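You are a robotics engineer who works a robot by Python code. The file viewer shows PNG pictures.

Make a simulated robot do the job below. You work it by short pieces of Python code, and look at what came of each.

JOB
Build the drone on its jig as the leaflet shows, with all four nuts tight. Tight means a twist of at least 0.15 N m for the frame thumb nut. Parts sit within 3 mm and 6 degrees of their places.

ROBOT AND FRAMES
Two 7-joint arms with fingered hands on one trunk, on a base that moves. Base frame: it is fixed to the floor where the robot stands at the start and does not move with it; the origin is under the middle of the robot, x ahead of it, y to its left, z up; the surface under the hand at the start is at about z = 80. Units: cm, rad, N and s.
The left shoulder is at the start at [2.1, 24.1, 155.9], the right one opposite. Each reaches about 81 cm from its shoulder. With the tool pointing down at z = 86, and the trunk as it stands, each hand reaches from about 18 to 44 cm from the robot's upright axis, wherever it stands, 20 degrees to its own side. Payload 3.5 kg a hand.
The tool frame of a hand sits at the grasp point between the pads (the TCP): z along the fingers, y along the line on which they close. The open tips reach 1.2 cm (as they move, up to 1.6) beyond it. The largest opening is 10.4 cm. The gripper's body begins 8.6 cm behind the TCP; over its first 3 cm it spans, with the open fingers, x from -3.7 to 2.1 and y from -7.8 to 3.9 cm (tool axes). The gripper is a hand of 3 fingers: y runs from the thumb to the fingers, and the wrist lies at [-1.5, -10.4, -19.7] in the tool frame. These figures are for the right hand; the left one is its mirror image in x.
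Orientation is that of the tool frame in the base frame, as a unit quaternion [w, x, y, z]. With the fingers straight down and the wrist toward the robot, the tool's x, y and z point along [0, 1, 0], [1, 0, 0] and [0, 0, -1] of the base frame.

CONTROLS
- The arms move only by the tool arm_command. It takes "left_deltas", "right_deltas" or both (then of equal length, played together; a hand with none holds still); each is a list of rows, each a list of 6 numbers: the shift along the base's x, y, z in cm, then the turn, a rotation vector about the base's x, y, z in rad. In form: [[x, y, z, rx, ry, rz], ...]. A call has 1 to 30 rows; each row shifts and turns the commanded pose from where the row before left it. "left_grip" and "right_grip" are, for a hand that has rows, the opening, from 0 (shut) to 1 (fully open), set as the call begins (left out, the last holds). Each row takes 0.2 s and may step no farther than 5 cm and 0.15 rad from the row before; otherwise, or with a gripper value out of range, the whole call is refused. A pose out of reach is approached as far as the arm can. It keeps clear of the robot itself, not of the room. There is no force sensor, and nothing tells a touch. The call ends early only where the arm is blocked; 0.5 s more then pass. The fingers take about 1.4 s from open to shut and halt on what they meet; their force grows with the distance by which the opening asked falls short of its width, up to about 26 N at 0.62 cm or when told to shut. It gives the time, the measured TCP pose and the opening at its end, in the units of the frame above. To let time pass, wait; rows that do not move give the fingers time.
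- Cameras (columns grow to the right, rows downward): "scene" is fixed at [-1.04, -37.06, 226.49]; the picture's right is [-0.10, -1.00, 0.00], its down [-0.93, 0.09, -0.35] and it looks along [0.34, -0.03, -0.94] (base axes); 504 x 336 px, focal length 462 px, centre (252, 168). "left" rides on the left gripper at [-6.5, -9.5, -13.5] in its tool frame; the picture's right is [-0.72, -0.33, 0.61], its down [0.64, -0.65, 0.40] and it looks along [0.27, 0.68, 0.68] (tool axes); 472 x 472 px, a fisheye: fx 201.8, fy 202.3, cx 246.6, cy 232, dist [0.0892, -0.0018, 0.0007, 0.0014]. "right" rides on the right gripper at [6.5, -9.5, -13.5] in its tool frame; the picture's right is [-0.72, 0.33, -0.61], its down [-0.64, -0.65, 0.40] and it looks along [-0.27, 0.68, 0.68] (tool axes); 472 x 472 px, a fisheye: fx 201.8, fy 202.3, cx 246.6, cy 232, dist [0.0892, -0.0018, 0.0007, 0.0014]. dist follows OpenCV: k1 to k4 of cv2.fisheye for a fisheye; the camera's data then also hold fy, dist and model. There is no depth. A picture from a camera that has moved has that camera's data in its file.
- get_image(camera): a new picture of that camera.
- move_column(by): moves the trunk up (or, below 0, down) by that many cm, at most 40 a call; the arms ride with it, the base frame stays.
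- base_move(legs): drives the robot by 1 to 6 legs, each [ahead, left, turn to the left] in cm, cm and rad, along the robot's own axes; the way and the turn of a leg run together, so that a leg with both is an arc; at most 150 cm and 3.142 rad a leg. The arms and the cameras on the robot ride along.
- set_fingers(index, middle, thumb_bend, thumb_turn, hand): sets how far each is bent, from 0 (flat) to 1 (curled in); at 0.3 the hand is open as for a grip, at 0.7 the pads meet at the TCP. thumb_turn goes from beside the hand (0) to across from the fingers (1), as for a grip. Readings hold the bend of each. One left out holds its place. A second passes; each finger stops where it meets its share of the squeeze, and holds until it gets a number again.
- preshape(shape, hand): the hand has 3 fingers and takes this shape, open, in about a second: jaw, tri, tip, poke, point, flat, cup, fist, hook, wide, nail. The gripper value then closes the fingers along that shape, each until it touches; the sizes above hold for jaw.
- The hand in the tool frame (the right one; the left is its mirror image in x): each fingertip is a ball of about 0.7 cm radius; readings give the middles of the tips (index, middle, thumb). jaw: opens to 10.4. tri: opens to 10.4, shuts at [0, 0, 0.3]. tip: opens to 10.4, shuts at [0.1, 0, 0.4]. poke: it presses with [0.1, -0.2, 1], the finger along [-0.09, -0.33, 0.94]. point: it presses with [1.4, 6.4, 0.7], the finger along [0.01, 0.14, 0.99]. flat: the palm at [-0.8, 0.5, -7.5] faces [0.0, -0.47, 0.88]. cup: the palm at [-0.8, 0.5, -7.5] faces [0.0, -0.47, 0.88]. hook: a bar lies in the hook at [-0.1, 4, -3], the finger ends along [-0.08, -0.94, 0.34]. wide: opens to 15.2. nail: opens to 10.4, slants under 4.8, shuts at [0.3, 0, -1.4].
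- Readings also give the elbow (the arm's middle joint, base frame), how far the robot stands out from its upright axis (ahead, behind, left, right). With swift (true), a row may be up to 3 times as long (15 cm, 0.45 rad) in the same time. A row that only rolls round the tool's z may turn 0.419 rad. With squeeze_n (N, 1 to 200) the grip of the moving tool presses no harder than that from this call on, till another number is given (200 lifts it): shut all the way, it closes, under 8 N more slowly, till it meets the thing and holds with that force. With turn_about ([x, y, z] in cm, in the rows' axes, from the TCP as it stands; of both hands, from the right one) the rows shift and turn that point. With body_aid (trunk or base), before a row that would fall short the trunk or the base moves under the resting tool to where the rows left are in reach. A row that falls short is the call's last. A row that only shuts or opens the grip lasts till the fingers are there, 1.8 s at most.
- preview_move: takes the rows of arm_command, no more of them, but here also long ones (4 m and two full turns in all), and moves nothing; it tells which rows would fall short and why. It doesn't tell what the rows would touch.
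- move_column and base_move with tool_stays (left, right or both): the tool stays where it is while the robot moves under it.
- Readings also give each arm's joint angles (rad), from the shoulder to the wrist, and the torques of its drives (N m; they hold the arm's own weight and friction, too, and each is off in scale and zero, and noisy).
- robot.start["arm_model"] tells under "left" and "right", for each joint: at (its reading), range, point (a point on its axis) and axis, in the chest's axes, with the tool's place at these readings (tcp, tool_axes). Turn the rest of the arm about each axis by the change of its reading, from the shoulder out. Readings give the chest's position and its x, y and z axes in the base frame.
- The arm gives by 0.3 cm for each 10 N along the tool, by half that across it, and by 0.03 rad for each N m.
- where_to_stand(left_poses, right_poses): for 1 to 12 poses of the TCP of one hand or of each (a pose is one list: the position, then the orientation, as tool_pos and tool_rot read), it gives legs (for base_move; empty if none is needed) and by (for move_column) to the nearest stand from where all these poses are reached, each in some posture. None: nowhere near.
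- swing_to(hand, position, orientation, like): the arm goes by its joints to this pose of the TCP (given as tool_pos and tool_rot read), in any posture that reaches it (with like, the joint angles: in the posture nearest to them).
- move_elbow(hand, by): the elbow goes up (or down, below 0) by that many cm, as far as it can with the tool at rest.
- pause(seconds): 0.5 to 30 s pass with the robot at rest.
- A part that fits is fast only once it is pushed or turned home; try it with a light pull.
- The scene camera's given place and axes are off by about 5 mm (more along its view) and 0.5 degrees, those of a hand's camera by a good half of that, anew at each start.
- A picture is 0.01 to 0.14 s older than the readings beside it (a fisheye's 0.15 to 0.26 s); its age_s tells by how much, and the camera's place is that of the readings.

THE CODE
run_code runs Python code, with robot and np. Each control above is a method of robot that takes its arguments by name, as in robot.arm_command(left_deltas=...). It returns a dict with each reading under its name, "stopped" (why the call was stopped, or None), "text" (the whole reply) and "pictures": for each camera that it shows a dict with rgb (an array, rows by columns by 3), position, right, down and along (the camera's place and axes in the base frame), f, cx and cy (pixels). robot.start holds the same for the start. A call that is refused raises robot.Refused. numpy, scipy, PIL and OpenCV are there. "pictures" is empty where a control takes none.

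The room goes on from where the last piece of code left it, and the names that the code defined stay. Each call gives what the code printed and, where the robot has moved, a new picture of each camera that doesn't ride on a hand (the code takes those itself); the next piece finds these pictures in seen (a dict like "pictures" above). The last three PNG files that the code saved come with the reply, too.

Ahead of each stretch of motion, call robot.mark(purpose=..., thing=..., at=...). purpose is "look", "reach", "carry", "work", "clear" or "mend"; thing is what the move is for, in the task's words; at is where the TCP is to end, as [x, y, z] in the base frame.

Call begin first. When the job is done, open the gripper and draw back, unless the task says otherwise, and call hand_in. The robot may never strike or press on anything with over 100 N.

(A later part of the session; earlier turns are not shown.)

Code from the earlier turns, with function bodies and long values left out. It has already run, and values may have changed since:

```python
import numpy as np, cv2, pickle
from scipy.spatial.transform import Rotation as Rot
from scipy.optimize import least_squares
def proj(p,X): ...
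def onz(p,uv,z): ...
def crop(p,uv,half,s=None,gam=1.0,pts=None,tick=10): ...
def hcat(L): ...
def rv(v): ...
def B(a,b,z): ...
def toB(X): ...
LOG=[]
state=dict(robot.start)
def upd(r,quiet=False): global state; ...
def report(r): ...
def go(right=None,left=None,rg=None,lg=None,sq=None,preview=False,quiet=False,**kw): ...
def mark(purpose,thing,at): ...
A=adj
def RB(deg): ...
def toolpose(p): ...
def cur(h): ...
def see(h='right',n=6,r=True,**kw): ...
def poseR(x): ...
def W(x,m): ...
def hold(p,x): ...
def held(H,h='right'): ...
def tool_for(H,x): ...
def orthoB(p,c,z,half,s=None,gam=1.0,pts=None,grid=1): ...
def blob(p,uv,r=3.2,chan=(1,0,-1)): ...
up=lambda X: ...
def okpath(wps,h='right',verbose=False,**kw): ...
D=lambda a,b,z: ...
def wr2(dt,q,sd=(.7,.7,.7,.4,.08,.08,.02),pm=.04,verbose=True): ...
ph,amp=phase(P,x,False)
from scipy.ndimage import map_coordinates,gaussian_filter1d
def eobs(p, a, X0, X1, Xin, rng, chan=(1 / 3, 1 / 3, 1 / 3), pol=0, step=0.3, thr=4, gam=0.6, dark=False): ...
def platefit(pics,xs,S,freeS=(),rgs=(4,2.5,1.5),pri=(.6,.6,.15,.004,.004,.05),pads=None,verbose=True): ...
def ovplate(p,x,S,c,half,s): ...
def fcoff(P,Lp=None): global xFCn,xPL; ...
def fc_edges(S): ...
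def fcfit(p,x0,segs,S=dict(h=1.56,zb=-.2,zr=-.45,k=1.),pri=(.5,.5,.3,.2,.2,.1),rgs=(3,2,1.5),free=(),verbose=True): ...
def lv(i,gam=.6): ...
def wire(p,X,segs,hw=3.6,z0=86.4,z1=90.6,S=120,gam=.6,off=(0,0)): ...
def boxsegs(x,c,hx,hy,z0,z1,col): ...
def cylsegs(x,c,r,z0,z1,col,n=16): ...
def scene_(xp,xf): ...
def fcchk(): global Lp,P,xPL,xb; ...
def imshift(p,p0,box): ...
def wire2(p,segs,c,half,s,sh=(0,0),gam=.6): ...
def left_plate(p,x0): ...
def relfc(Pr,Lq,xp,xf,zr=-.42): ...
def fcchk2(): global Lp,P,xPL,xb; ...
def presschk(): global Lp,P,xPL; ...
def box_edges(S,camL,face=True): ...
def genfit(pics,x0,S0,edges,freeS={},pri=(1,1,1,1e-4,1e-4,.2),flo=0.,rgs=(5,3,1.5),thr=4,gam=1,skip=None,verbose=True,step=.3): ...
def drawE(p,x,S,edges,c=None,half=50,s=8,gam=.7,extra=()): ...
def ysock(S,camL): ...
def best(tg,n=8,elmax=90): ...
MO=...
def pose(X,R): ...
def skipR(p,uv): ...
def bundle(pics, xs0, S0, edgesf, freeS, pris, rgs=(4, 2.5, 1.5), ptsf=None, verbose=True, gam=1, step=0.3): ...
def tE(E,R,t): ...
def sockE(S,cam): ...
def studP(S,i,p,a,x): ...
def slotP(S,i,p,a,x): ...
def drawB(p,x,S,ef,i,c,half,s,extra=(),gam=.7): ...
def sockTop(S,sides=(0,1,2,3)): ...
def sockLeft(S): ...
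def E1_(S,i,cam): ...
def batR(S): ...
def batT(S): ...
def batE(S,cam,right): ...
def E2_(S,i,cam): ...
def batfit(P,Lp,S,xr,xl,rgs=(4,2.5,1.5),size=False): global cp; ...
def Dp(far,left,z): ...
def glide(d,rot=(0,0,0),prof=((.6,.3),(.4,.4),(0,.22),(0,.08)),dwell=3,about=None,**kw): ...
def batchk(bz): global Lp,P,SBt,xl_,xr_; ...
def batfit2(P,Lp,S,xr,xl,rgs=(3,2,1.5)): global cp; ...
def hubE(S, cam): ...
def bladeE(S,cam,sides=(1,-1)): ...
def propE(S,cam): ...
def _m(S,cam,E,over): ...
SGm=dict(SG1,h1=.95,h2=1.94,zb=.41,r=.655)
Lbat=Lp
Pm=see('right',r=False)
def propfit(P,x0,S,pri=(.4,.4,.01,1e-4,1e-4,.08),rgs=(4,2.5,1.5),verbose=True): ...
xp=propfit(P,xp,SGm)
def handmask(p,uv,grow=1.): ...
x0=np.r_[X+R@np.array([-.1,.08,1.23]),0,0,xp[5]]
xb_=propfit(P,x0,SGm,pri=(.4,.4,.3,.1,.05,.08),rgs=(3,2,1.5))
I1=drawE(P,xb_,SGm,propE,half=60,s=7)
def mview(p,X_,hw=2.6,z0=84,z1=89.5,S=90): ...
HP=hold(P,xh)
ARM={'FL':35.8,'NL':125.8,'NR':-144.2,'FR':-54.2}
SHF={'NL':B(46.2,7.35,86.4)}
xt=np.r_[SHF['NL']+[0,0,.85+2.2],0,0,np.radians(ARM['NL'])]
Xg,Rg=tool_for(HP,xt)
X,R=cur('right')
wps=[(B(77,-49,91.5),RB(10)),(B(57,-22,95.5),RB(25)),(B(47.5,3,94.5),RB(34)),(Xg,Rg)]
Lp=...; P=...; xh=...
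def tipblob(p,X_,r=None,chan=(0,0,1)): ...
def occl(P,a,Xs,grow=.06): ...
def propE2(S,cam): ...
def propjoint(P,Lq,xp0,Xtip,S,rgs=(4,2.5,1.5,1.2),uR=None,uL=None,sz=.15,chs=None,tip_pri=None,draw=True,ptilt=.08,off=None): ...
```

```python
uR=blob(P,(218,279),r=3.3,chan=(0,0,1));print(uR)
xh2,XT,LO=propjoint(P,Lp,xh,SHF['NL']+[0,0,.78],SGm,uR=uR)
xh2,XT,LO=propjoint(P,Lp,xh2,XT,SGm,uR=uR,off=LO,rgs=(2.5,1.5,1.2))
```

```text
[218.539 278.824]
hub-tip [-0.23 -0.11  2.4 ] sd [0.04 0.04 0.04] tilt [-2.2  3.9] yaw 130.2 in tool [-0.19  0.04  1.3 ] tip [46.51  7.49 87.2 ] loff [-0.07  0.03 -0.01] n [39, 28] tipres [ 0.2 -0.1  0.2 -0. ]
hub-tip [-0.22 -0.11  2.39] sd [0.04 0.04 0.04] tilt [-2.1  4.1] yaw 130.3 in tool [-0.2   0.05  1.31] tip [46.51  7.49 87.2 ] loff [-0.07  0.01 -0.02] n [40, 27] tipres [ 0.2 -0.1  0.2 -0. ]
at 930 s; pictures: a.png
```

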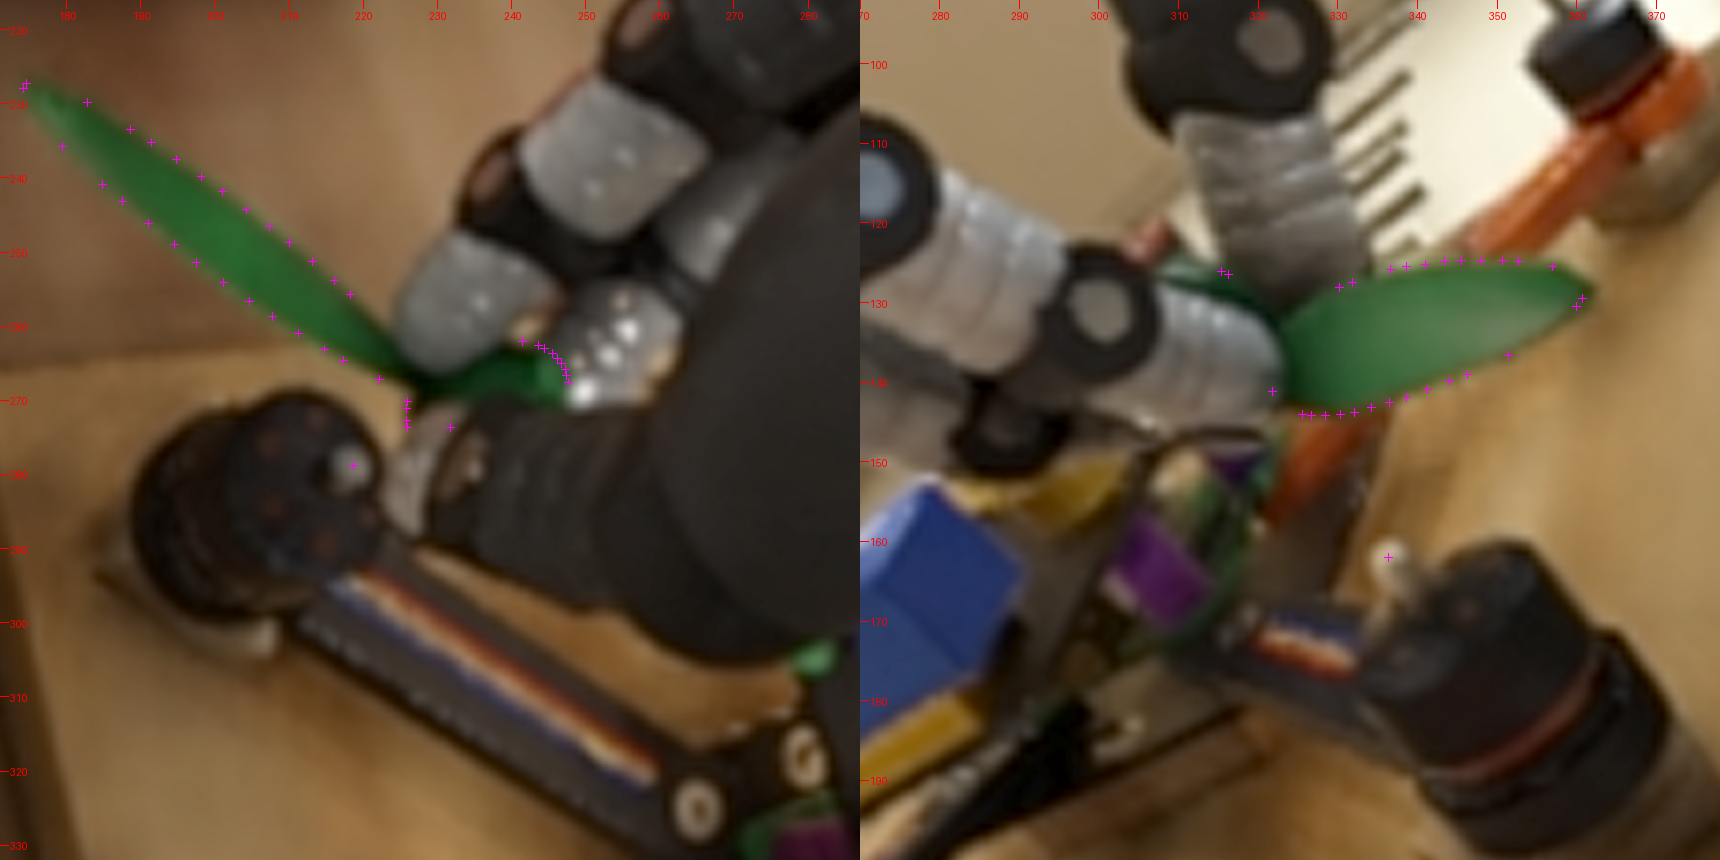

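```python
def revE(pr,cam,ts,ch,pol=1):
    d=np.r_[cam[:2],0];d/=np.linalg.norm(d);n=np.cross([0,0,1],d);el=np.arctan2(cam[2]-pr[:,1].mean(),np.hypot(*cam[:2]));U=-np.sin(el)*d+np.cos(el)*np.array([0,0,1.]);E=[]
    for t in np.radians(ts):
        m=np.cos(t)*n+np.sin(t)*U;mh=np.r_[m[:2],0];L=np.linalg.norm(mh);k=np.argmax(pr[:,0]*L+pr[:,1]*m[2]);X_=pr[k,0]*mh/L+[0,0,pr[k,1]];tn=np.cross(m,np.cross(n,U));E.append((X_-.04*tn,X_+.04*tn,X_-.3*m,pol,ch))
    return E,n
def motE(S,cam):
    # origin: middle of the bell's top
    pr=np.array([[S['rb']-.1,0],[S['rb'],-.1]]);E,n=revE(pr,cam,np.arange(10,171,10),(-1,0,0))
    for s in(-1,1):E.append((s*S['rb']*n+[0,0,-.25],s*S['rb']*n+[0,0,-1.1],np.array([0,0,-.5]),1,(-1,0,0)))
    return E
def dots(p,X_,S,ph,P_=None):
    a=A(p);o=[];k=202/np.linalg.norm(X_-a['position']);c=np.clip(p['rgb'],1,255).astype(float);q=dict(rgb=np.dstack([(c[...,0]-c[...,2])]*3))
    for j in range(6):
        m=S['rd']*np.array([np.cos(ph+j*np.pi/3),np.sin(ph+j*np.pi/3),0]);u=proj(a,X_+m)
        if P_ is not None and (occl(P_,a,(X_+m)[None],grow=.25)[0] or handmask(p,u[None],grow=3)[0]):continue
        u2=blob(q,u,r=.24*k,chan=(1,0,0));g=lambda uv:map_coordinates(q['rgb'][...,0],[[uv[1]],[uv[0]]],order=1)[0]
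        rg=[g(u2+.3*k*np.array([np.cos(t),np.sin(t)])) for t in np.arange(8)*np.pi/4]
        if np.linalg.norm(u2-u)<.22*k and g(u2)>max(rg)+1.5:o.append((m,u2))
    return o
def dotphase(p,X_,rd=.94):
    a=A(p);t=np.radians(np.arange(0,360,3));u=proj(a,X_+rd*np.c_[np.cos(t),np.sin(t),0*t]);v=map_coordinates(p['rgb'][...,0]-p['rgb'][...,2].astype(float),[u[:,1],u[:,0]],order=1);return np.angle((np.clip(v-np.median(v),-8,12)*np.exp(6j*t)).sum())/6
def motfit(p,X0,S,ph,P_=None,utip=None,rgs=(3,2,1.2),sz=.001,free=(),verbose=True):
    a=A(p);S0=dict(S);v=np.zeros(4+len(free))
    def un(v):
        S=dict(S0)
        for k,n in enumerate(free):S[n]=S0[n]+.1*v[4+k]
        return S,X0+v[:3]*[.5,.5,sz],v[3]*.1
    for rg in rgs:
        S,X_,dp=un(v);cam=a['position']-X_;O=[]
        for e in motE(S,cam):
            o=eobs(p,a,X_+e[0],X_+e[1],X_+e[2],rg,e[4],e[3],thr=5,gam=.7,step=.3)
            if len(o):
                # the outside has to be the light wood
                ou=o[:,1:3]-2.2*o[:,3:];c=np.array([map_coordinates(p['rgb'][...,k].astype(float),[ou[:,1],ou[:,0]],order=1) for k in range(3)]);k=(c[0]>1.1*c[1])&(c[0]<1.75*c[1])&(c[1]>1.2*c[2])
                if P_ is not None:k&=~handmask(p,o[:,1:3],grow=2.5)&~occl(P_,a,X_+e[0]+o[:,:1]*(e[1]-e[0]),grow=.2)
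                o=o[k]
            O.append(o)
        Dd=dots(p,X_,S,ph+dp,P_);dp0=dp
        def res(v):
            S,X_,dp=un(v);r=[((proj(a,X_+e[0]+o[:,:1]*(e[1]-e[0]))-o[:,1:3])*o[:,3:]).sum(1)/.5 for e,o in zip(motE(S,cam),O) if len(o)]
            r+=[(proj(a,X_+rv([0,0,dp-dp0])@m*S['rd']/np.linalg.norm(m))-u)/.3 for m,u in Dd]
            if utip is not None:r.append((proj(a,X_+[0,0,S['zt']])-utip)/.25)
            r=np.concatenate(r);return np.r_[v,np.sign(r)*1.5*np.sqrt(np.log1p((r/1.5)**2))]
        s=least_squares(res,v);v=s.x
    S,X_,dp=un(v)
    if verbose:print(p['i'],'motor',toB(X_),{k:round(float(S[k]),2) for k in free},'edges',sum(len(o) for o in O),'dots',len(Dd),'ph %.1f'%np.degrees(ph+dp),'med %.2f'%np.median(abs(s.fun[len(v):])))
    motfit.pts=[q for o in O for q in o[:,1:3]]+[u for m,u in Dd];return X_,S,ph+dp
SM=dict(rb=1.33,rd=.94,zt=.78);Xm=XT-[0,0,.78]
ims=[]
for p,P_,ut,X0 in((Pm,None,None,B(46.18,7.32,86.4)),(P,P,uR,Xm),(Lp,P,tipblob(Lp,XT+LO),Xm+LO),(Lbat,None,tipblob(Lbat,XT+LO),Xm+LO)):
    ph=dotphase(p,X0) if p['cam']=='right' else ph
    X_,S_,ph=motfit(p,X0,SM,ph,P_,utip=ut,free=('rb','rd','zt'));ims.append(crop(A(p),proj(A(p),X_),28,s=8,gam=.6,pts=motfit.pts+[proj(A(p),X_)]))
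hcat(ims).save('a.png')
```

```text
535 motor [46.191  7.367 86.4  ] {'rb': 1.42, 'rd': 0.94, 'zt': 0.78} edges 30 dots 6 ph -13.5 med 0.16
540 motor [46.453  7.516 86.42 ] {'rb': 1.31, 'rd': 0.87, 'zt': 0.82} edges 23 dots 3 ph -13.2 med 0.43
541 motor [46.321  7.775 86.403] {'rb': 1.3, 'rd': 0.8, 'zt': 0.89} edges 25 dots 1 ph -15.6 med 0.22
534 motor [46.31   7.761 86.403] {'rb': 1.3, 'rd': 0.81, 'zt': 0.9} edges 25 dots 1 ph -18.8 med 0.17
at 930 s; pictures: a.png
```

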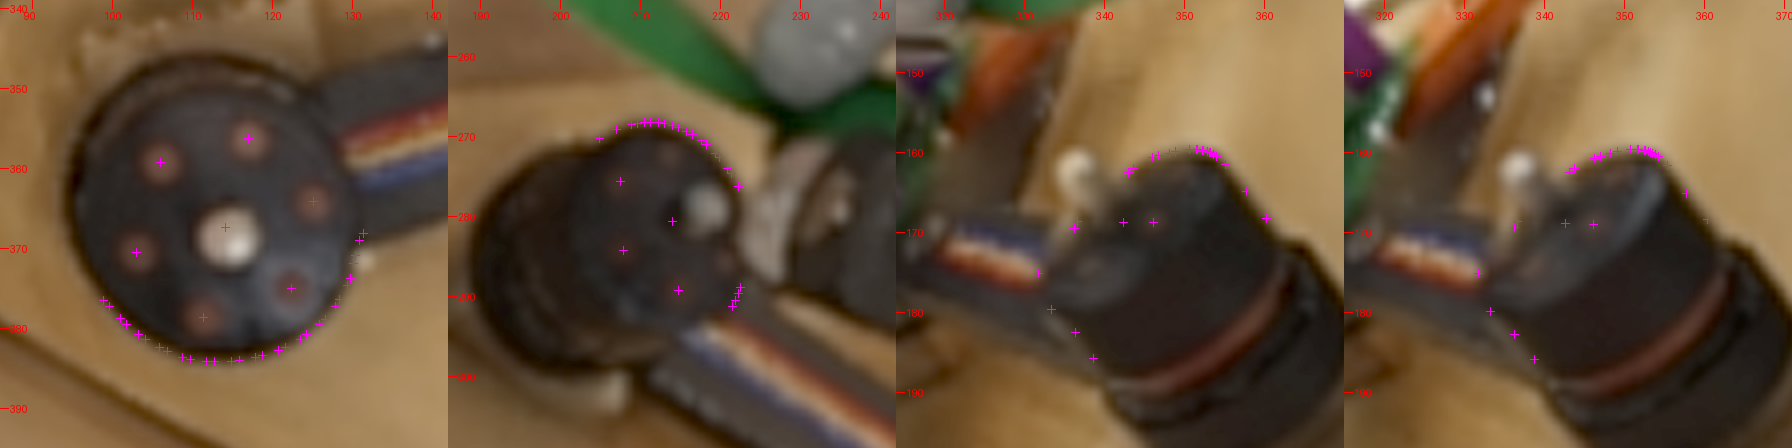

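```python
SM=dict(rb=1.31,rd=.87,zt=.82);phM=np.radians(-13.3)
def propmove(x,Xtip,up_,arm,f=1.,prof=((.6,.3),(.4,.4),(0,.22),(0,.08)),**kw):
    yaw=arm+180*np.round((np.degrees(x[5])-arm)/180);Rt_=poseR(np.r_[0,0,0,(1-f)*x[3:5],np.radians(yaw)]);rot=Rot.from_matrix(Rt_@poseR(x).T).as_rotvec()
    X,R=cur('right');d=Xtip+[0,0,up_]-x[:3];print('move',toB(d).round(2),np.degrees(toB(rot)).round(1));glide(d,rot=rot,prof=prof,about=x[:3]-X,**kw)
def propchk(H,Xtip,LO,Lref,S,ph,hidden=True,**kw):
    global P,Lp
    P=see('right',r=False);Lp=see('left',r=False)
    Xm,_,ph=motfit(P,Xtip-[0,0,SM['zt']],SM,ph,P,rgs=(4,2.5,1.5));uR=proj(A(P),Xm+[0,0,SM['zt']]);mp=list(motfit.pts)
    Lq,uL0,box=Lref;sh=imshift(Lp,Lq,box)[:2];print('left shift',sh.round(2))
    out=propjoint(P,Lp,held(H),Xm+[0,0,SM['zt']],S,uR=uR,uL=uL0+sh,off=LO,**kw)
    crop(A(P),uR,30,s=10,gam=.6,pts=mp+[uR]).save('b.png');return out
Lref=(Lp,tipblob(Lp,XT+LO),(338,178,372,200))
HP=hold(P,xh2)
propmove(xh2,XT,.42,ARM['NL'],f=.85)
xh3,XT,LO=propchk(HP,XT,LO,Lref,SGm,phM)
```

```text
move [ 0.22  0.11 -1.97] [ 1.6 -3.6 -4.5]
542 motor [46.482  7.455 86.38 ] {} edges 4 dots 0 ph -13.3 med 0.11
left shift [0.05 0.02]
hub-tip [0.04 0.01 0.27] sd [0.03 0.04 0.04] tilt [1.4 2.1] yaw 127.1 in tool [-0.17 -0.01  1.25] tip [46.45  7.46 87.24] loff [-0.12  0.39  0.1 ] n [37, 29] tipres [0. 0. 0. 0.]
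at 932 s; pictures: scene, a.png, b.png
```

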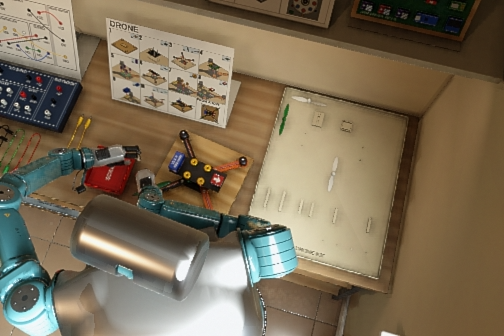

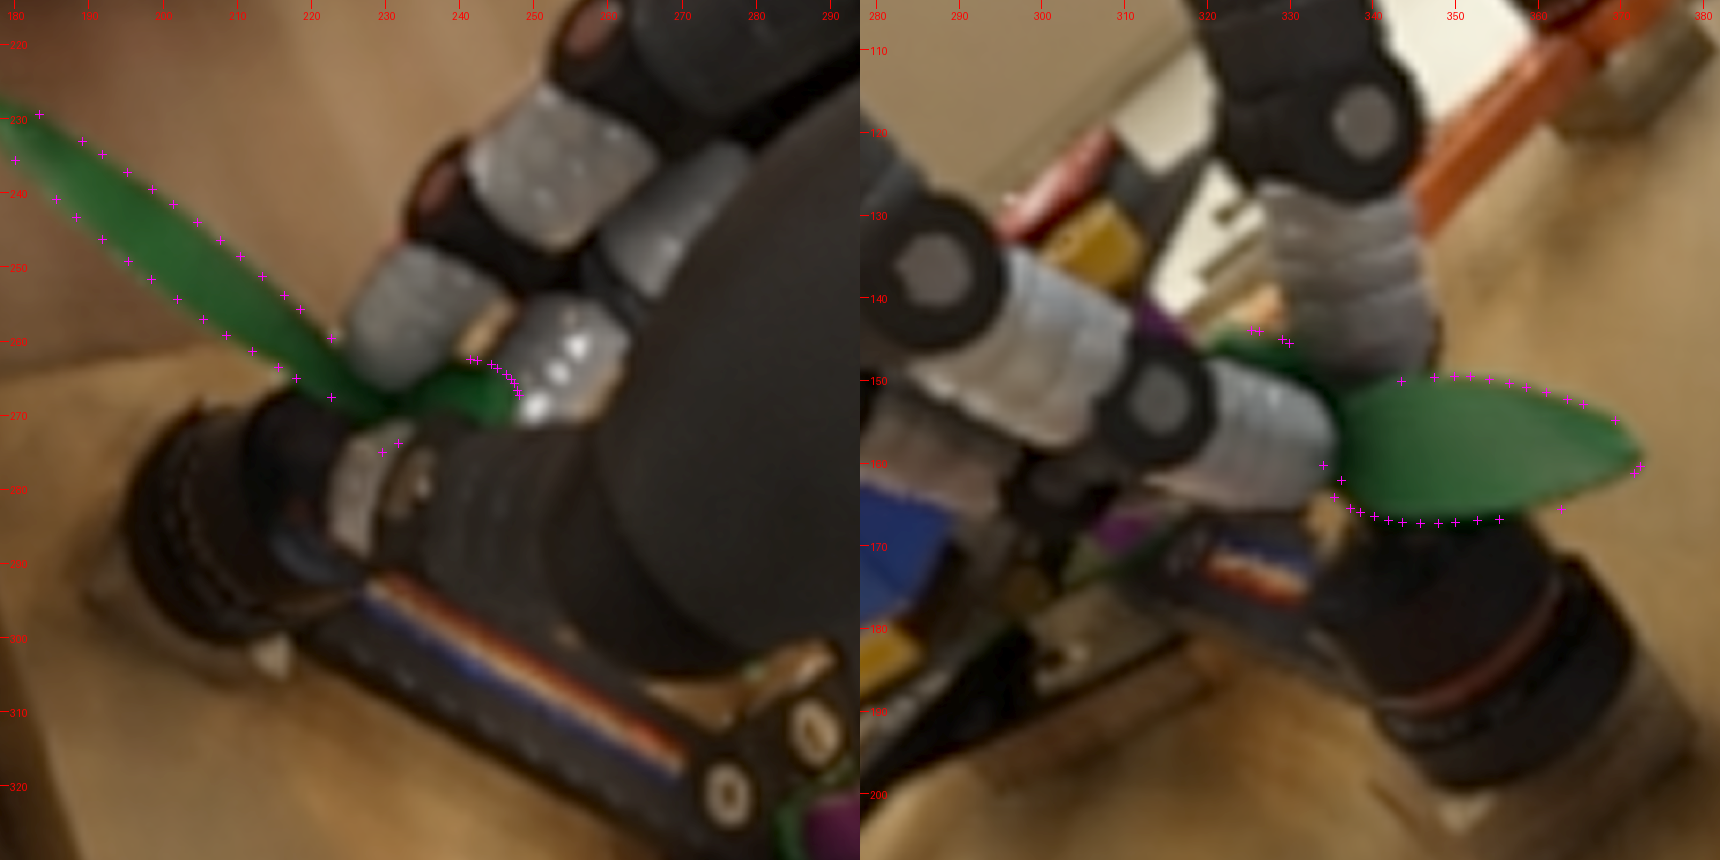

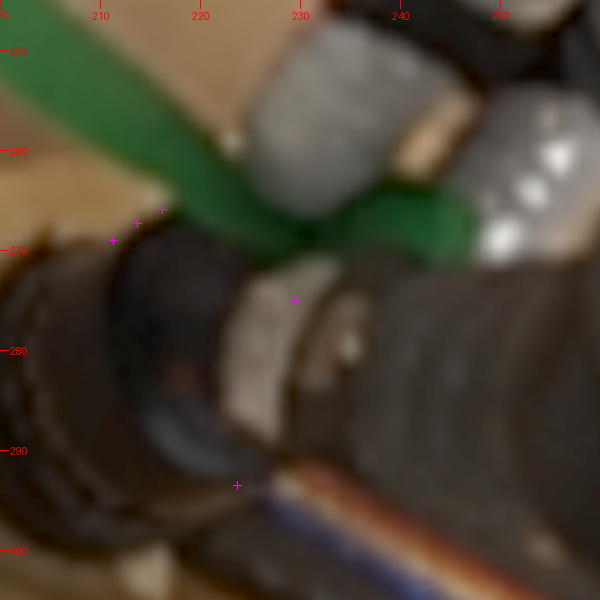

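```python
tb=np.array(state['right_joint torques']);HP=hold(P,xh3);mark('work','green propeller',cur('right')[0]-[0,0,1.1])
glide(D(-.03,0,-.7),prof=((1,.27),(0,.3),(0,.28),(0,.15)))
def propchk2(H,Xtip,LO,Lref,S,**kw):
    global P,Lp
    P=see('right',r=False);Lp=see('left',r=False)
    Lq,uL0,box=Lref;sh=imshift(Lp,Lq,box)[:2];print('left shift',sh.round(2))
    out=propjoint(P,Lp,held(H),Xtip,S,uR=False,uL=uL0+sh,off=LO,tip_pri=(.08,.08,.1),**kw)
    wr2(np.array(state['right_joint torques'])-tb,state['right_joint angles']);print(state['right_fingertips'],toB(cur('right')[0]));return out
xh4,_,_=propchk2(HP,XT,LO,Lref,SGm)
```

```text
left shift [0.04 0.1 ]
hub-tip [-0.07  0.   -0.43] sd [0.04 0.08 0.05] tilt [1.3 0.3] yaw 121.9 in tool [-0.15 -0.    1.27] tip [46.38  7.44 87.21] loff [-0.05  0.43  0.13] n [31, 27] tipres [-0.1  0.   0.  -0.2]
F [ 0.2  0.6 -0.4] M [0.006 0.    0.028] sdMz 0.043 res [-0.46  0.68 -0.09  0.22 -0.01  0.01  0.  ]
[[0.92, 0.69, 0.38], [-0.86, 0.81, 0.4], [0.12, -1.16, 0.28]] [46.118  7.53  88.044]
at 933 s; pictures: scene, a.png
```

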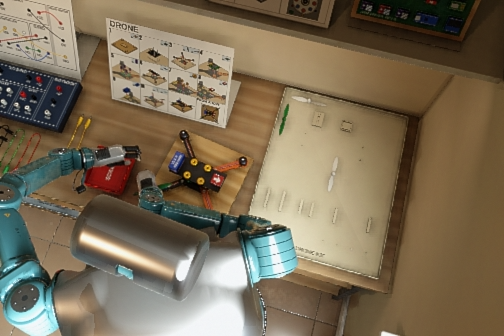

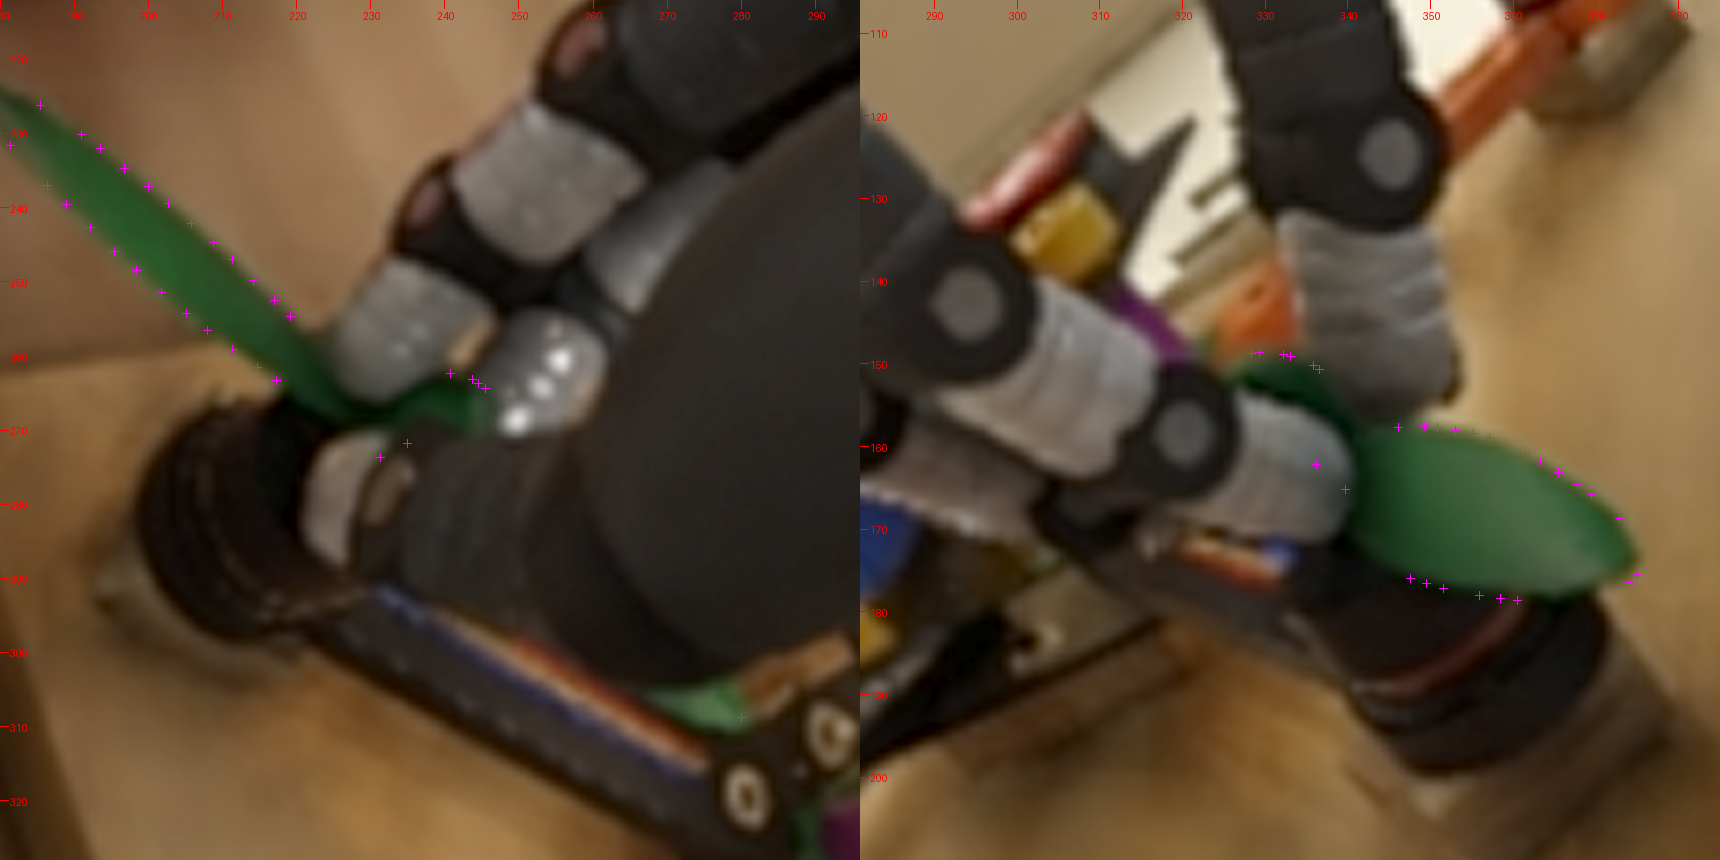

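```python
HP=hold(P,xh4);X,R=cur('right')
glide(D(0,0,-.75),rot=(0,0,np.radians(3.5)),prof=((.5,.3),(.5,.3),(0,.25),(0,.15)),about=xh4[:3]-X)
xh5,_,_=propchk2(HP,XT,LO,Lref,SGm)
```

```text
left shift [-0.16  0.13]
hub-tip [-0.01  0.03 -0.73] sd [0.05 0.08 0.06] tilt [-1.1  1.9] yaw 126.7 in tool [-0.2  -0.05  1.08] tip [46.43  7.46 87.2 ] loff [-0.06  0.26  0.1 ] n [32, 22] tipres [-0.  -0.   0.  -0.3]
F [ 0.5  1.5 -5.8] M [ 0.006 -0.004 -0.048] sdMz 0.043 res [-1.09  1.25 -0.29  0.38 -0.02  0.03  0.  ]
[[0.82, 0.66, 0.32], [-0.9, 0.89, 0.3], [-0.01, -1.08, 0.24]] [46.234  7.638 87.541]
at 935 s; pictures: scene, a.png
```

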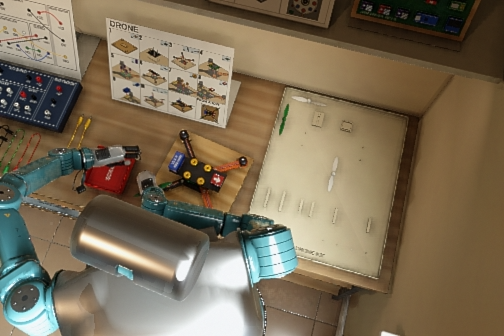

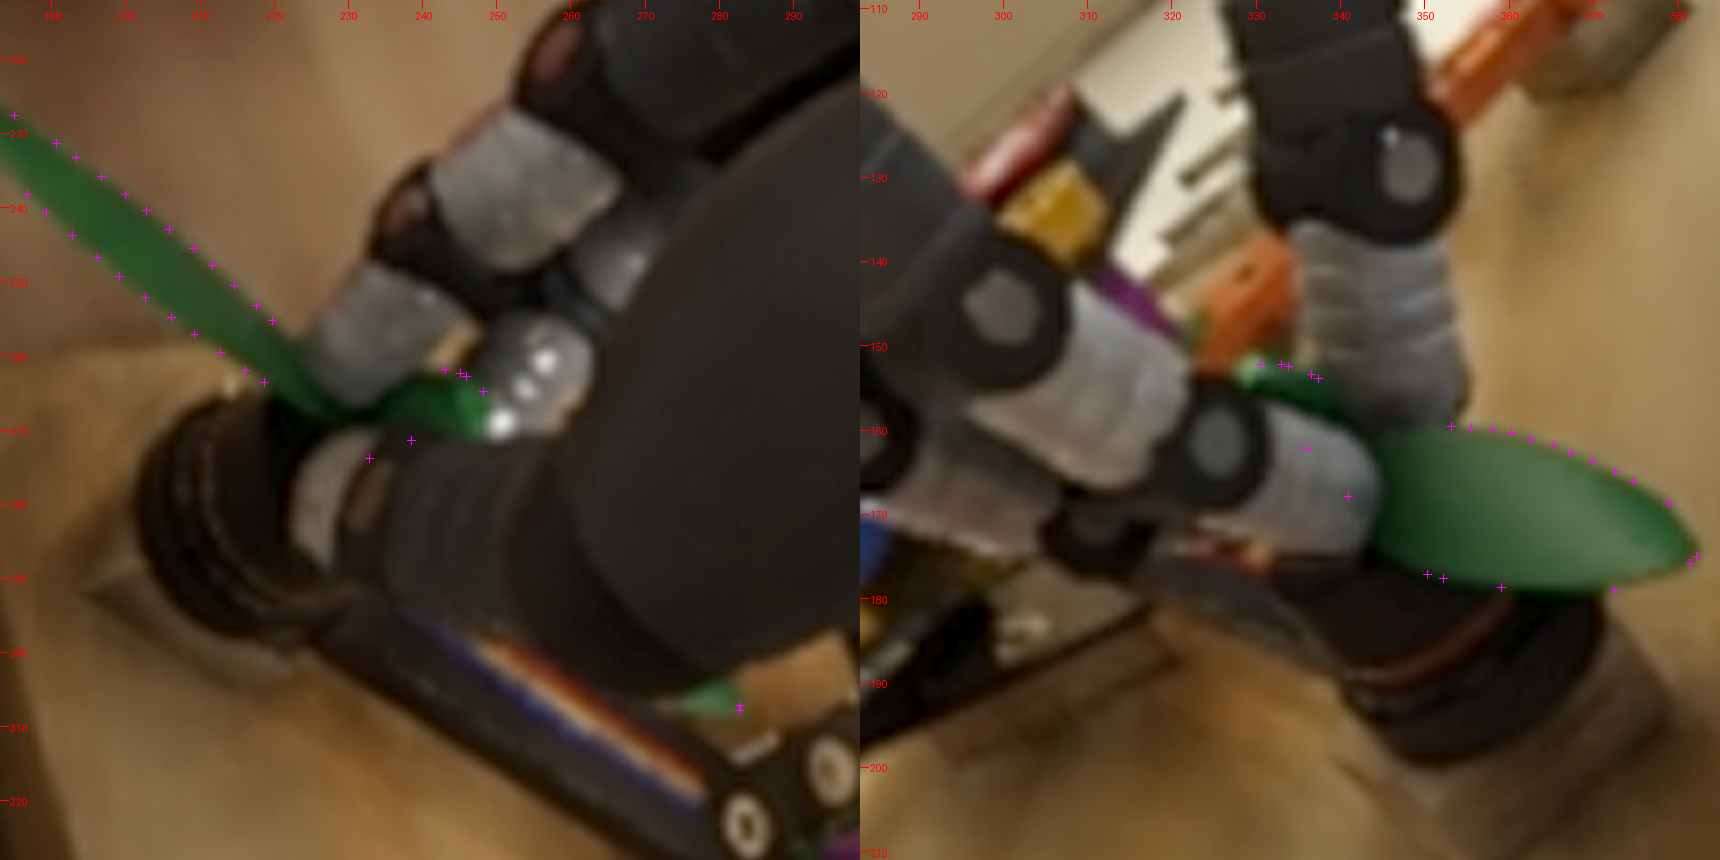

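```python
def domepress(hub,yaw_R,push=.95):
    X,R=cur('right');Rn=yaw_R;Xn=hub+[0,0,2.65]-Rn@np.array([-.02,.14,0]);d=Xn-X+[0,0,.22];rot=Rot.from_matrix(Rn@R.T).as_rotvec()
    rows=[[0,0,.2,0,0,0]]+[[float(v) for v in np.r_[d[:2]*f,(d[2]-.2)*g,rot*f]] for f,g in((.2,.5),(.8,.5))]
    report(upd(robot.arm_command(right_deltas=rows,right_grip=1.6/10.4,squeeze_n=20)))
    rows=[[0.]*6]*2+[[0,0,-.3,0,0,0]]+[[0.]*6]*2
    report(upd(robot.arm_command(right_deltas=rows,right_grip=.3/10.4)))
Lpre=Lp
domepress(np.r_[XT[:2],XT[2]-.73],RB(36))
P=see('right',r=False);Lp=see('left',r=False);print(state['right_fingertips'],toB(cur('right')[0]));tb=np.array(state['right_joint torques'])
Lmid=Lp
hcat([wire(q,XT,[],hw=3.5,z0=84.,z1=90.5,S=100) for q in(Lpre,Lp)]+[crop(A(P),(225,265),50,s=6.5,gam=.7)]).save('a.png')
```

```text
[[0.94, 0.81, 0.42], [-0.91, 0.84, 0.42], [-0.03, -0.85, 0.27]] [46.298  7.343 88.848]
at 938 s; pictures: scene
```

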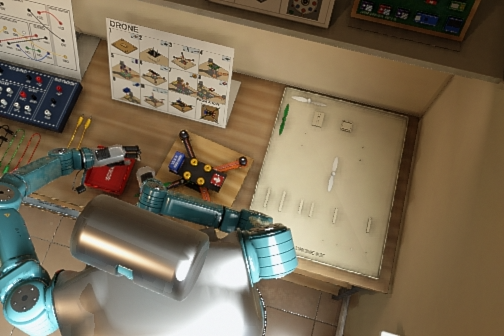

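```python
I=hcat([wire(q,XT,[],hw=3.5,z0=84.,z1=90.5,S=100) for q in(Lpre,Lp)]+[crop(A(P),(225,265),50,s=6.5,gam=.7)]);print(I.size);I.save('d.png')
```

```text
(2050, 650)
at 938 s; pictures: none, as the robot has not moved
```

```python
I.resize((1845,585)).save('a.png')
```

```text
at 938 s; pictures: a.png
```

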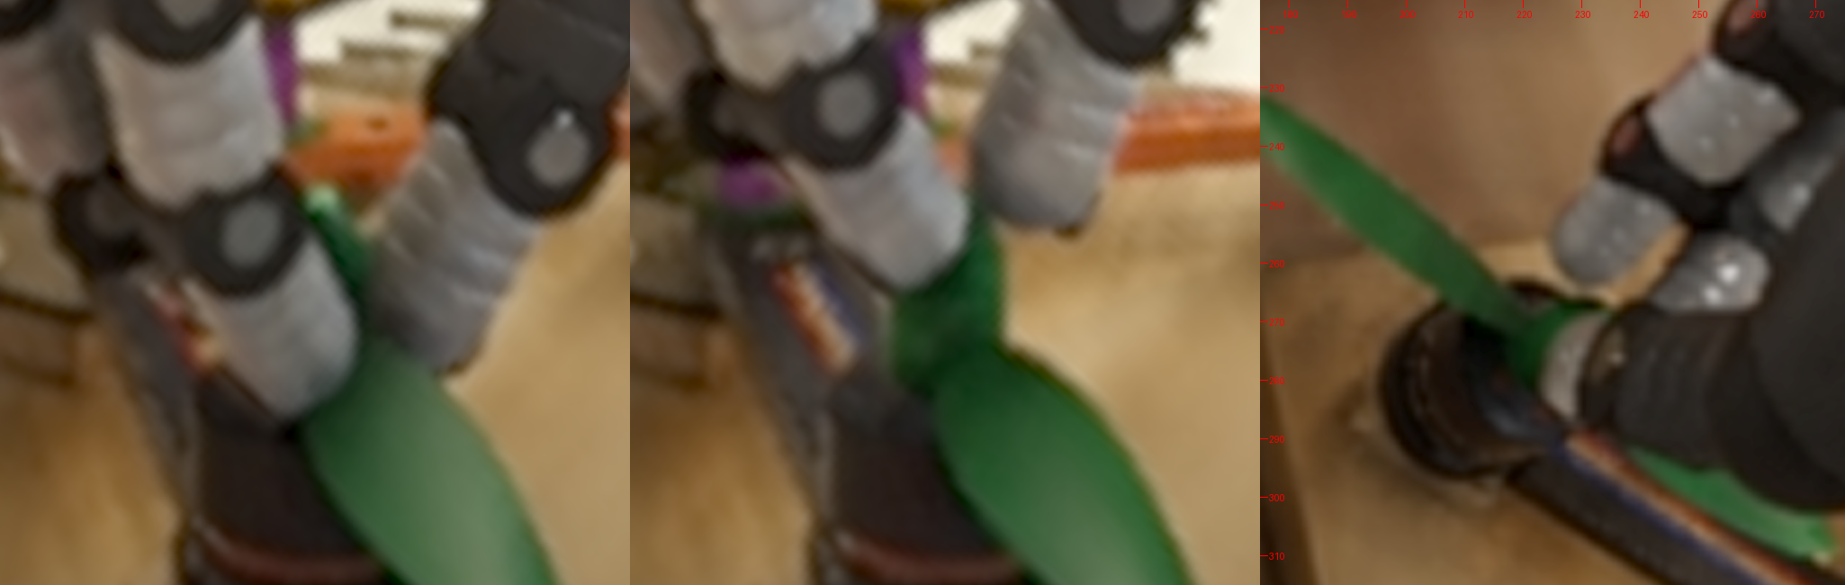

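```python
def propL(Lq,Lref,x0,Xtip,LO,S,P=None):
    # propeller against the shaft tip, by the left camera alone (hub taken to be on the axis)
    L0_,uL0,box=Lref;sh=imshift(Lq,L0_,box)[:2];a=dict(A(L0_));a['cx']+=sh[0];a['cy']+=sh[1]
    Xs=Xtip+LO;ray=onz(A(L0_),uL0,Xs[2]);x=np.r_[ray[:2],Xs[2]+x0[2]-Xtip[2],0,0,x0[5]];v=np.zeros(4)
    un=lambda v:x+np.r_[0,0,v[0]*.3,v[1]*.02,v[2]*.02,v[3]*.1]
    for rg in(4,2.5,1.5):
        xi=un(v);cam=(a['position']-xi[:3])@poseR(xi);M=[];U=[]
        for e in propE2(S,cam):
            o=eobs(Lq,a,W(xi,e[0]),W(xi,e[1]),W(xi,e[2]),rg,e[4],e[3],thr=2.5,gam=1,step=.3)
            if len(o):M.append(np.array(e[0])+o[:,:1]*(np.array(e[1])-np.array(e[0])));U.append(o[:,1:])
        M=np.concatenate(M);U=np.concatenate(U)
        if P is not None:k=~occl(P,a,W(xi,M),grow=.15);M,U=M[k],U[k]
        def res(v):
            r=((proj(a,W(un(v),M))-U[:,:2])*U[:,2:]).sum(1)/.5;return np.r_[v,np.sign(r)*np.sqrt(np.log1p(r**2))]
        v=least_squares(res,v).x
    xi=un(v);print(Lq['i'],'hub below tip %.2f'%(Xs[2]-xi[2]),'tilt',np.degrees(toB(xi[3:5])).round(1),'yaw %.1f'%np.degrees(xi[5]),len(M));return xi
mark('work','green propeller',cur('right')[0]-[0,0,.4])
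glide(np.array([0,0,-1.0]),prof=((0,.3),(0,.3),(0,.25),(0,.15)))
P2=P;P=see('right',r=False);Lp=see('left',r=False);print(state['right_fingertips'],toB(cur('right')[0]))
wr2(np.array(state['right_joint torques'])-tb,state['right_joint angles'])
propL(Lmid,Lref,xh5,XT,LO,SGm,P2);propL(Lp,Lref,xh5,XT,LO,SGm,P)
hcat([wire(q,XT,[],hw=3.5,z0=84.,z1=90.5,S=90) for q in(Lmid,Lp)]+[crop(A(P),(225,265),50,s=5.8,gam=.7)]).save('a.png')
```

```text
[[0.8, 0.91, 0.4], [-0.84, 0.85, 0.43], [-0.08, -1.03, 0.36]] [46.322  7.357 88.442]
F [ 0.3  0.1 -9.9] M [-0.004 -0.001 -0.003] sdMz 0.037 res [ 0.39 -0.65 -0.1  -0.22 -0.   -0.01 -0.  ]
549 hub below tip 0.69 tilt [ 0.1 -0.1] yaw 126.5 32
551 hub below tip 0.69 tilt [ 0.1 -0.5] yaw 126.2 31
at 939 s; pictures: scene, a.png
```

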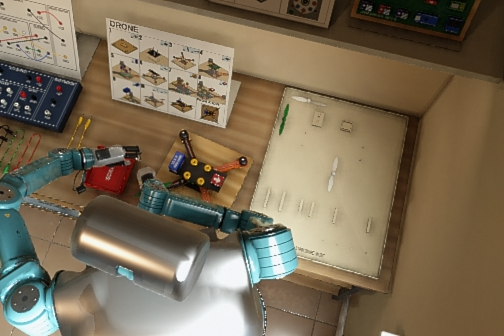

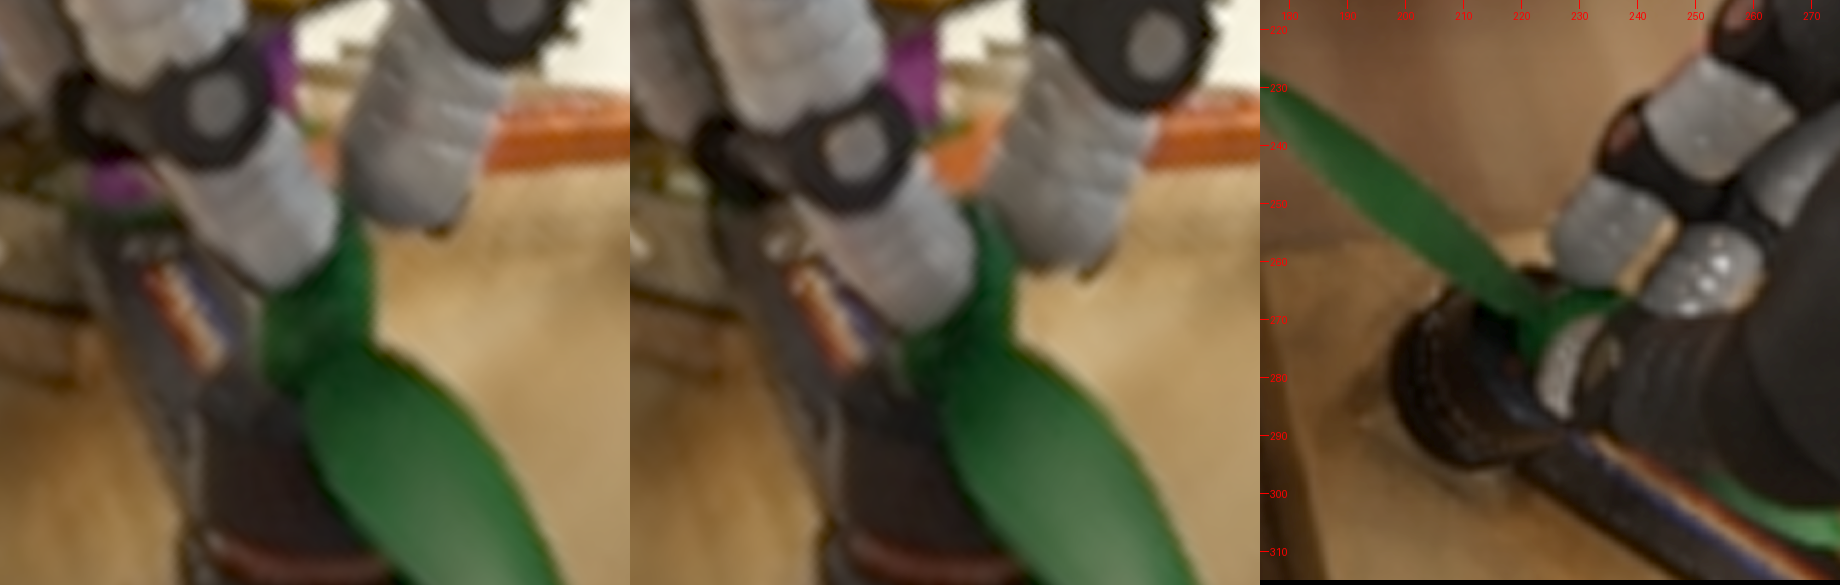

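```python
glide(np.array([0,0,-.8]),prof=((0,.35),(0,.35),(0,.3)))
Lq0=Lp;P=see('right',r=False);Lp=see('left',r=False);print(state['right_fingertips'],toB(cur('right')[0]))
wr2(np.array(state['right_joint torques'])-tb,state['right_joint angles'])
propL(Lp,Lref,xh5,XT,LO,SGm,P)
hcat([wire(q,XT,[],hw=3.5,z0=84.,z1=90.5,S=90) for q in(Lq0,Lp)]+[crop(A(P),(225,265),50,s=5.8,gam=.7)]).save('a.png')
```

```text
[[0.93, 0.84, 0.29], [-0.77, 0.97, 0.31], [0.17, -1.11, 0.27]] [46.292  7.646 87.43 ]
F [-1.  -2.  -6.1] M [-0.004 -0.006 -0.115] sdMz 0.037 res [-0.65  0.18 -0.17  0.12 -0.02  0.01  0.  ]
553 hub below tip 0.89 tilt [1.  1.3] yaw 126.8 33
at 941 s; pictures: scene, a.png
```

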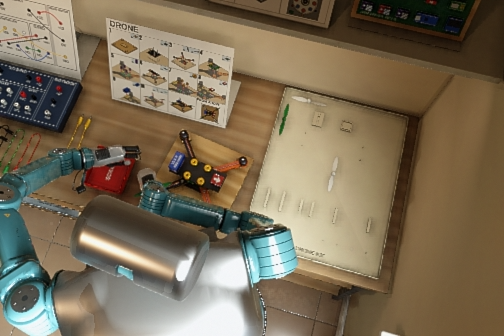

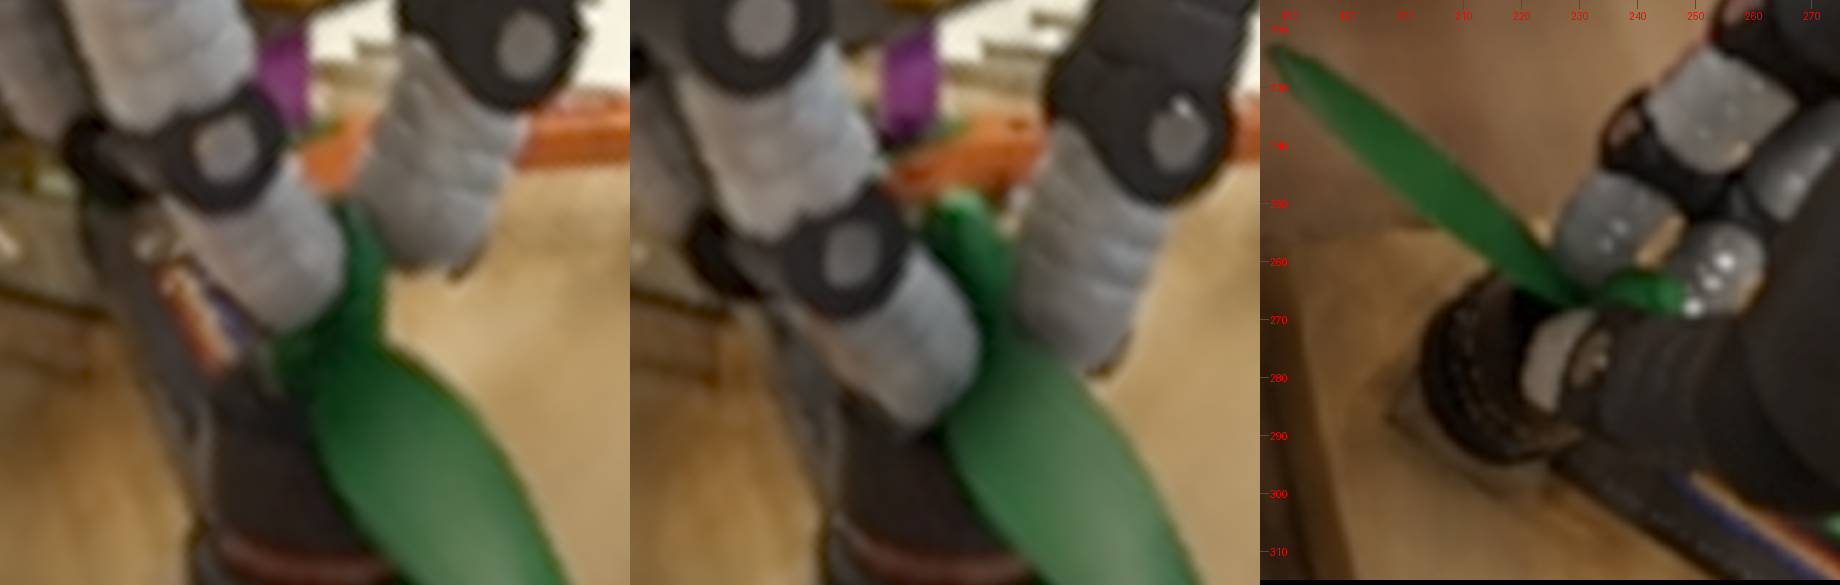

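```python
for i in(547,549,551,553):
    q=LOG[i];print(i,'blade',imshift(q,LOG[549],(358,158,386,180)).round(2),'root',imshift(q,LOG[549],(346,160,360,181)).round(2),'motor',imshift(q,LOG[549],(340,184,380,204)).round(2))
hcat([crop(dict(A(LOG[549]),rgb=LOG[i]['rgb']),(352,170),34,s=9,gam=.6) for i in(549,551,553)]).save('a.png')
```

```text
547 blade [-0.33  0.39  0.98] root [0.09 0.2  0.88] motor [-0.35  0.34  1.05]
549 blade [0.01 0.01 1.  ] root [ 0.03 -0.    1.  ] motor [0. 0. 1.]
551 blade [-0.21  1.06  0.98] root [0.04 0.67 0.91] motor [-0.28  0.71  0.99]
553 blade [-0.03  0.47  0.96] root [0.08 0.23 0.85] motor [-0.2   0.43  1.01]
at 941 s; pictures: a.png
```

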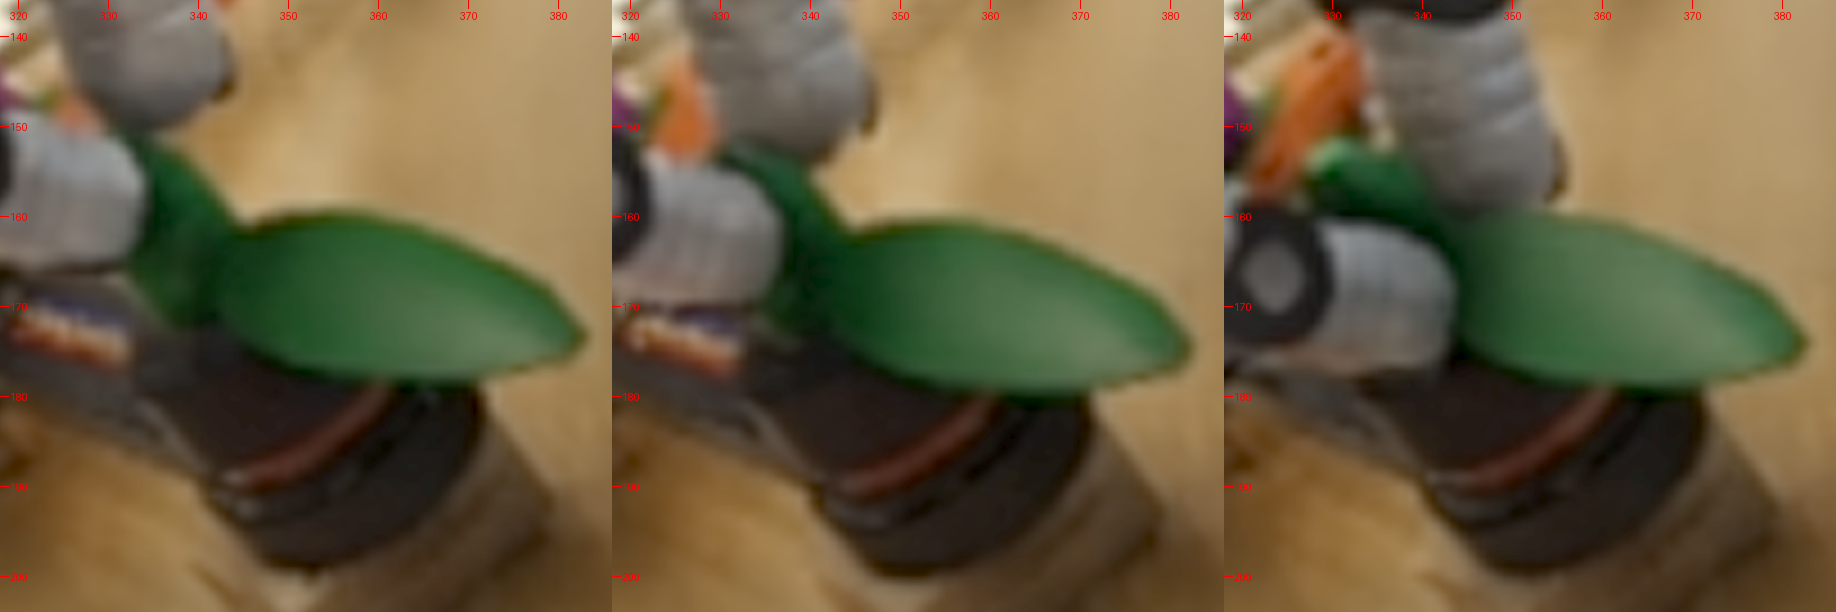

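```python
def domepress(hub,Rn,pre=.25):
    X,R=cur('right');Xn=hub+[0,0,1.94+.98+.35]-Rn@np.array([-.06,-.4,0]);d=Xn-X+[0,0,pre];rot=Rot.from_matrix(Rn@R.T).as_rotvec()
    rows=[[0,0,pre,0,0,0]]+[[float(v) for v in np.r_[d[:2]*f,(d[2]-pre)*g,rot*f]] for f,g in((0,.5),(1.,.5))]
    report(upd(robot.arm_command(right_deltas=rows,right_grip=1.6/10.4,squeeze_n=200)))
    report(upd(robot.arm_command(right_deltas=[[0.]*6],right_grip=0.)))
domepress(np.r_[XT[:2],XT[2]-.70],RB(36))
P=see('right',r=False);Lp=see('left',r=False);print(state['right_fingertips'],toB(cur('right')[0]));tb=np.array(state['right_joint torques']);Lmid=Lp
X,R=cur('right');print('thumb-axis',toB(X+R@np.array(state['right_fingertips'][2])-XT).round(2))
hcat([wire(Lp,XT,[],hw=3.5,z0=84.,z1=90.5,S=100),crop(A(P),(225,265),50,s=6.5,gam=.7)]).save('a.png')
```

```text
[[0.67, 0.43, 0.43], [-0.82, 0.22, 0.15], [-0.06, -0.22, 0.17]] [46.757  7.542 89.7  ]
thumb-axis [ 0.17 -0.09  2.29]
at 943 s; pictures: scene, a.png
```

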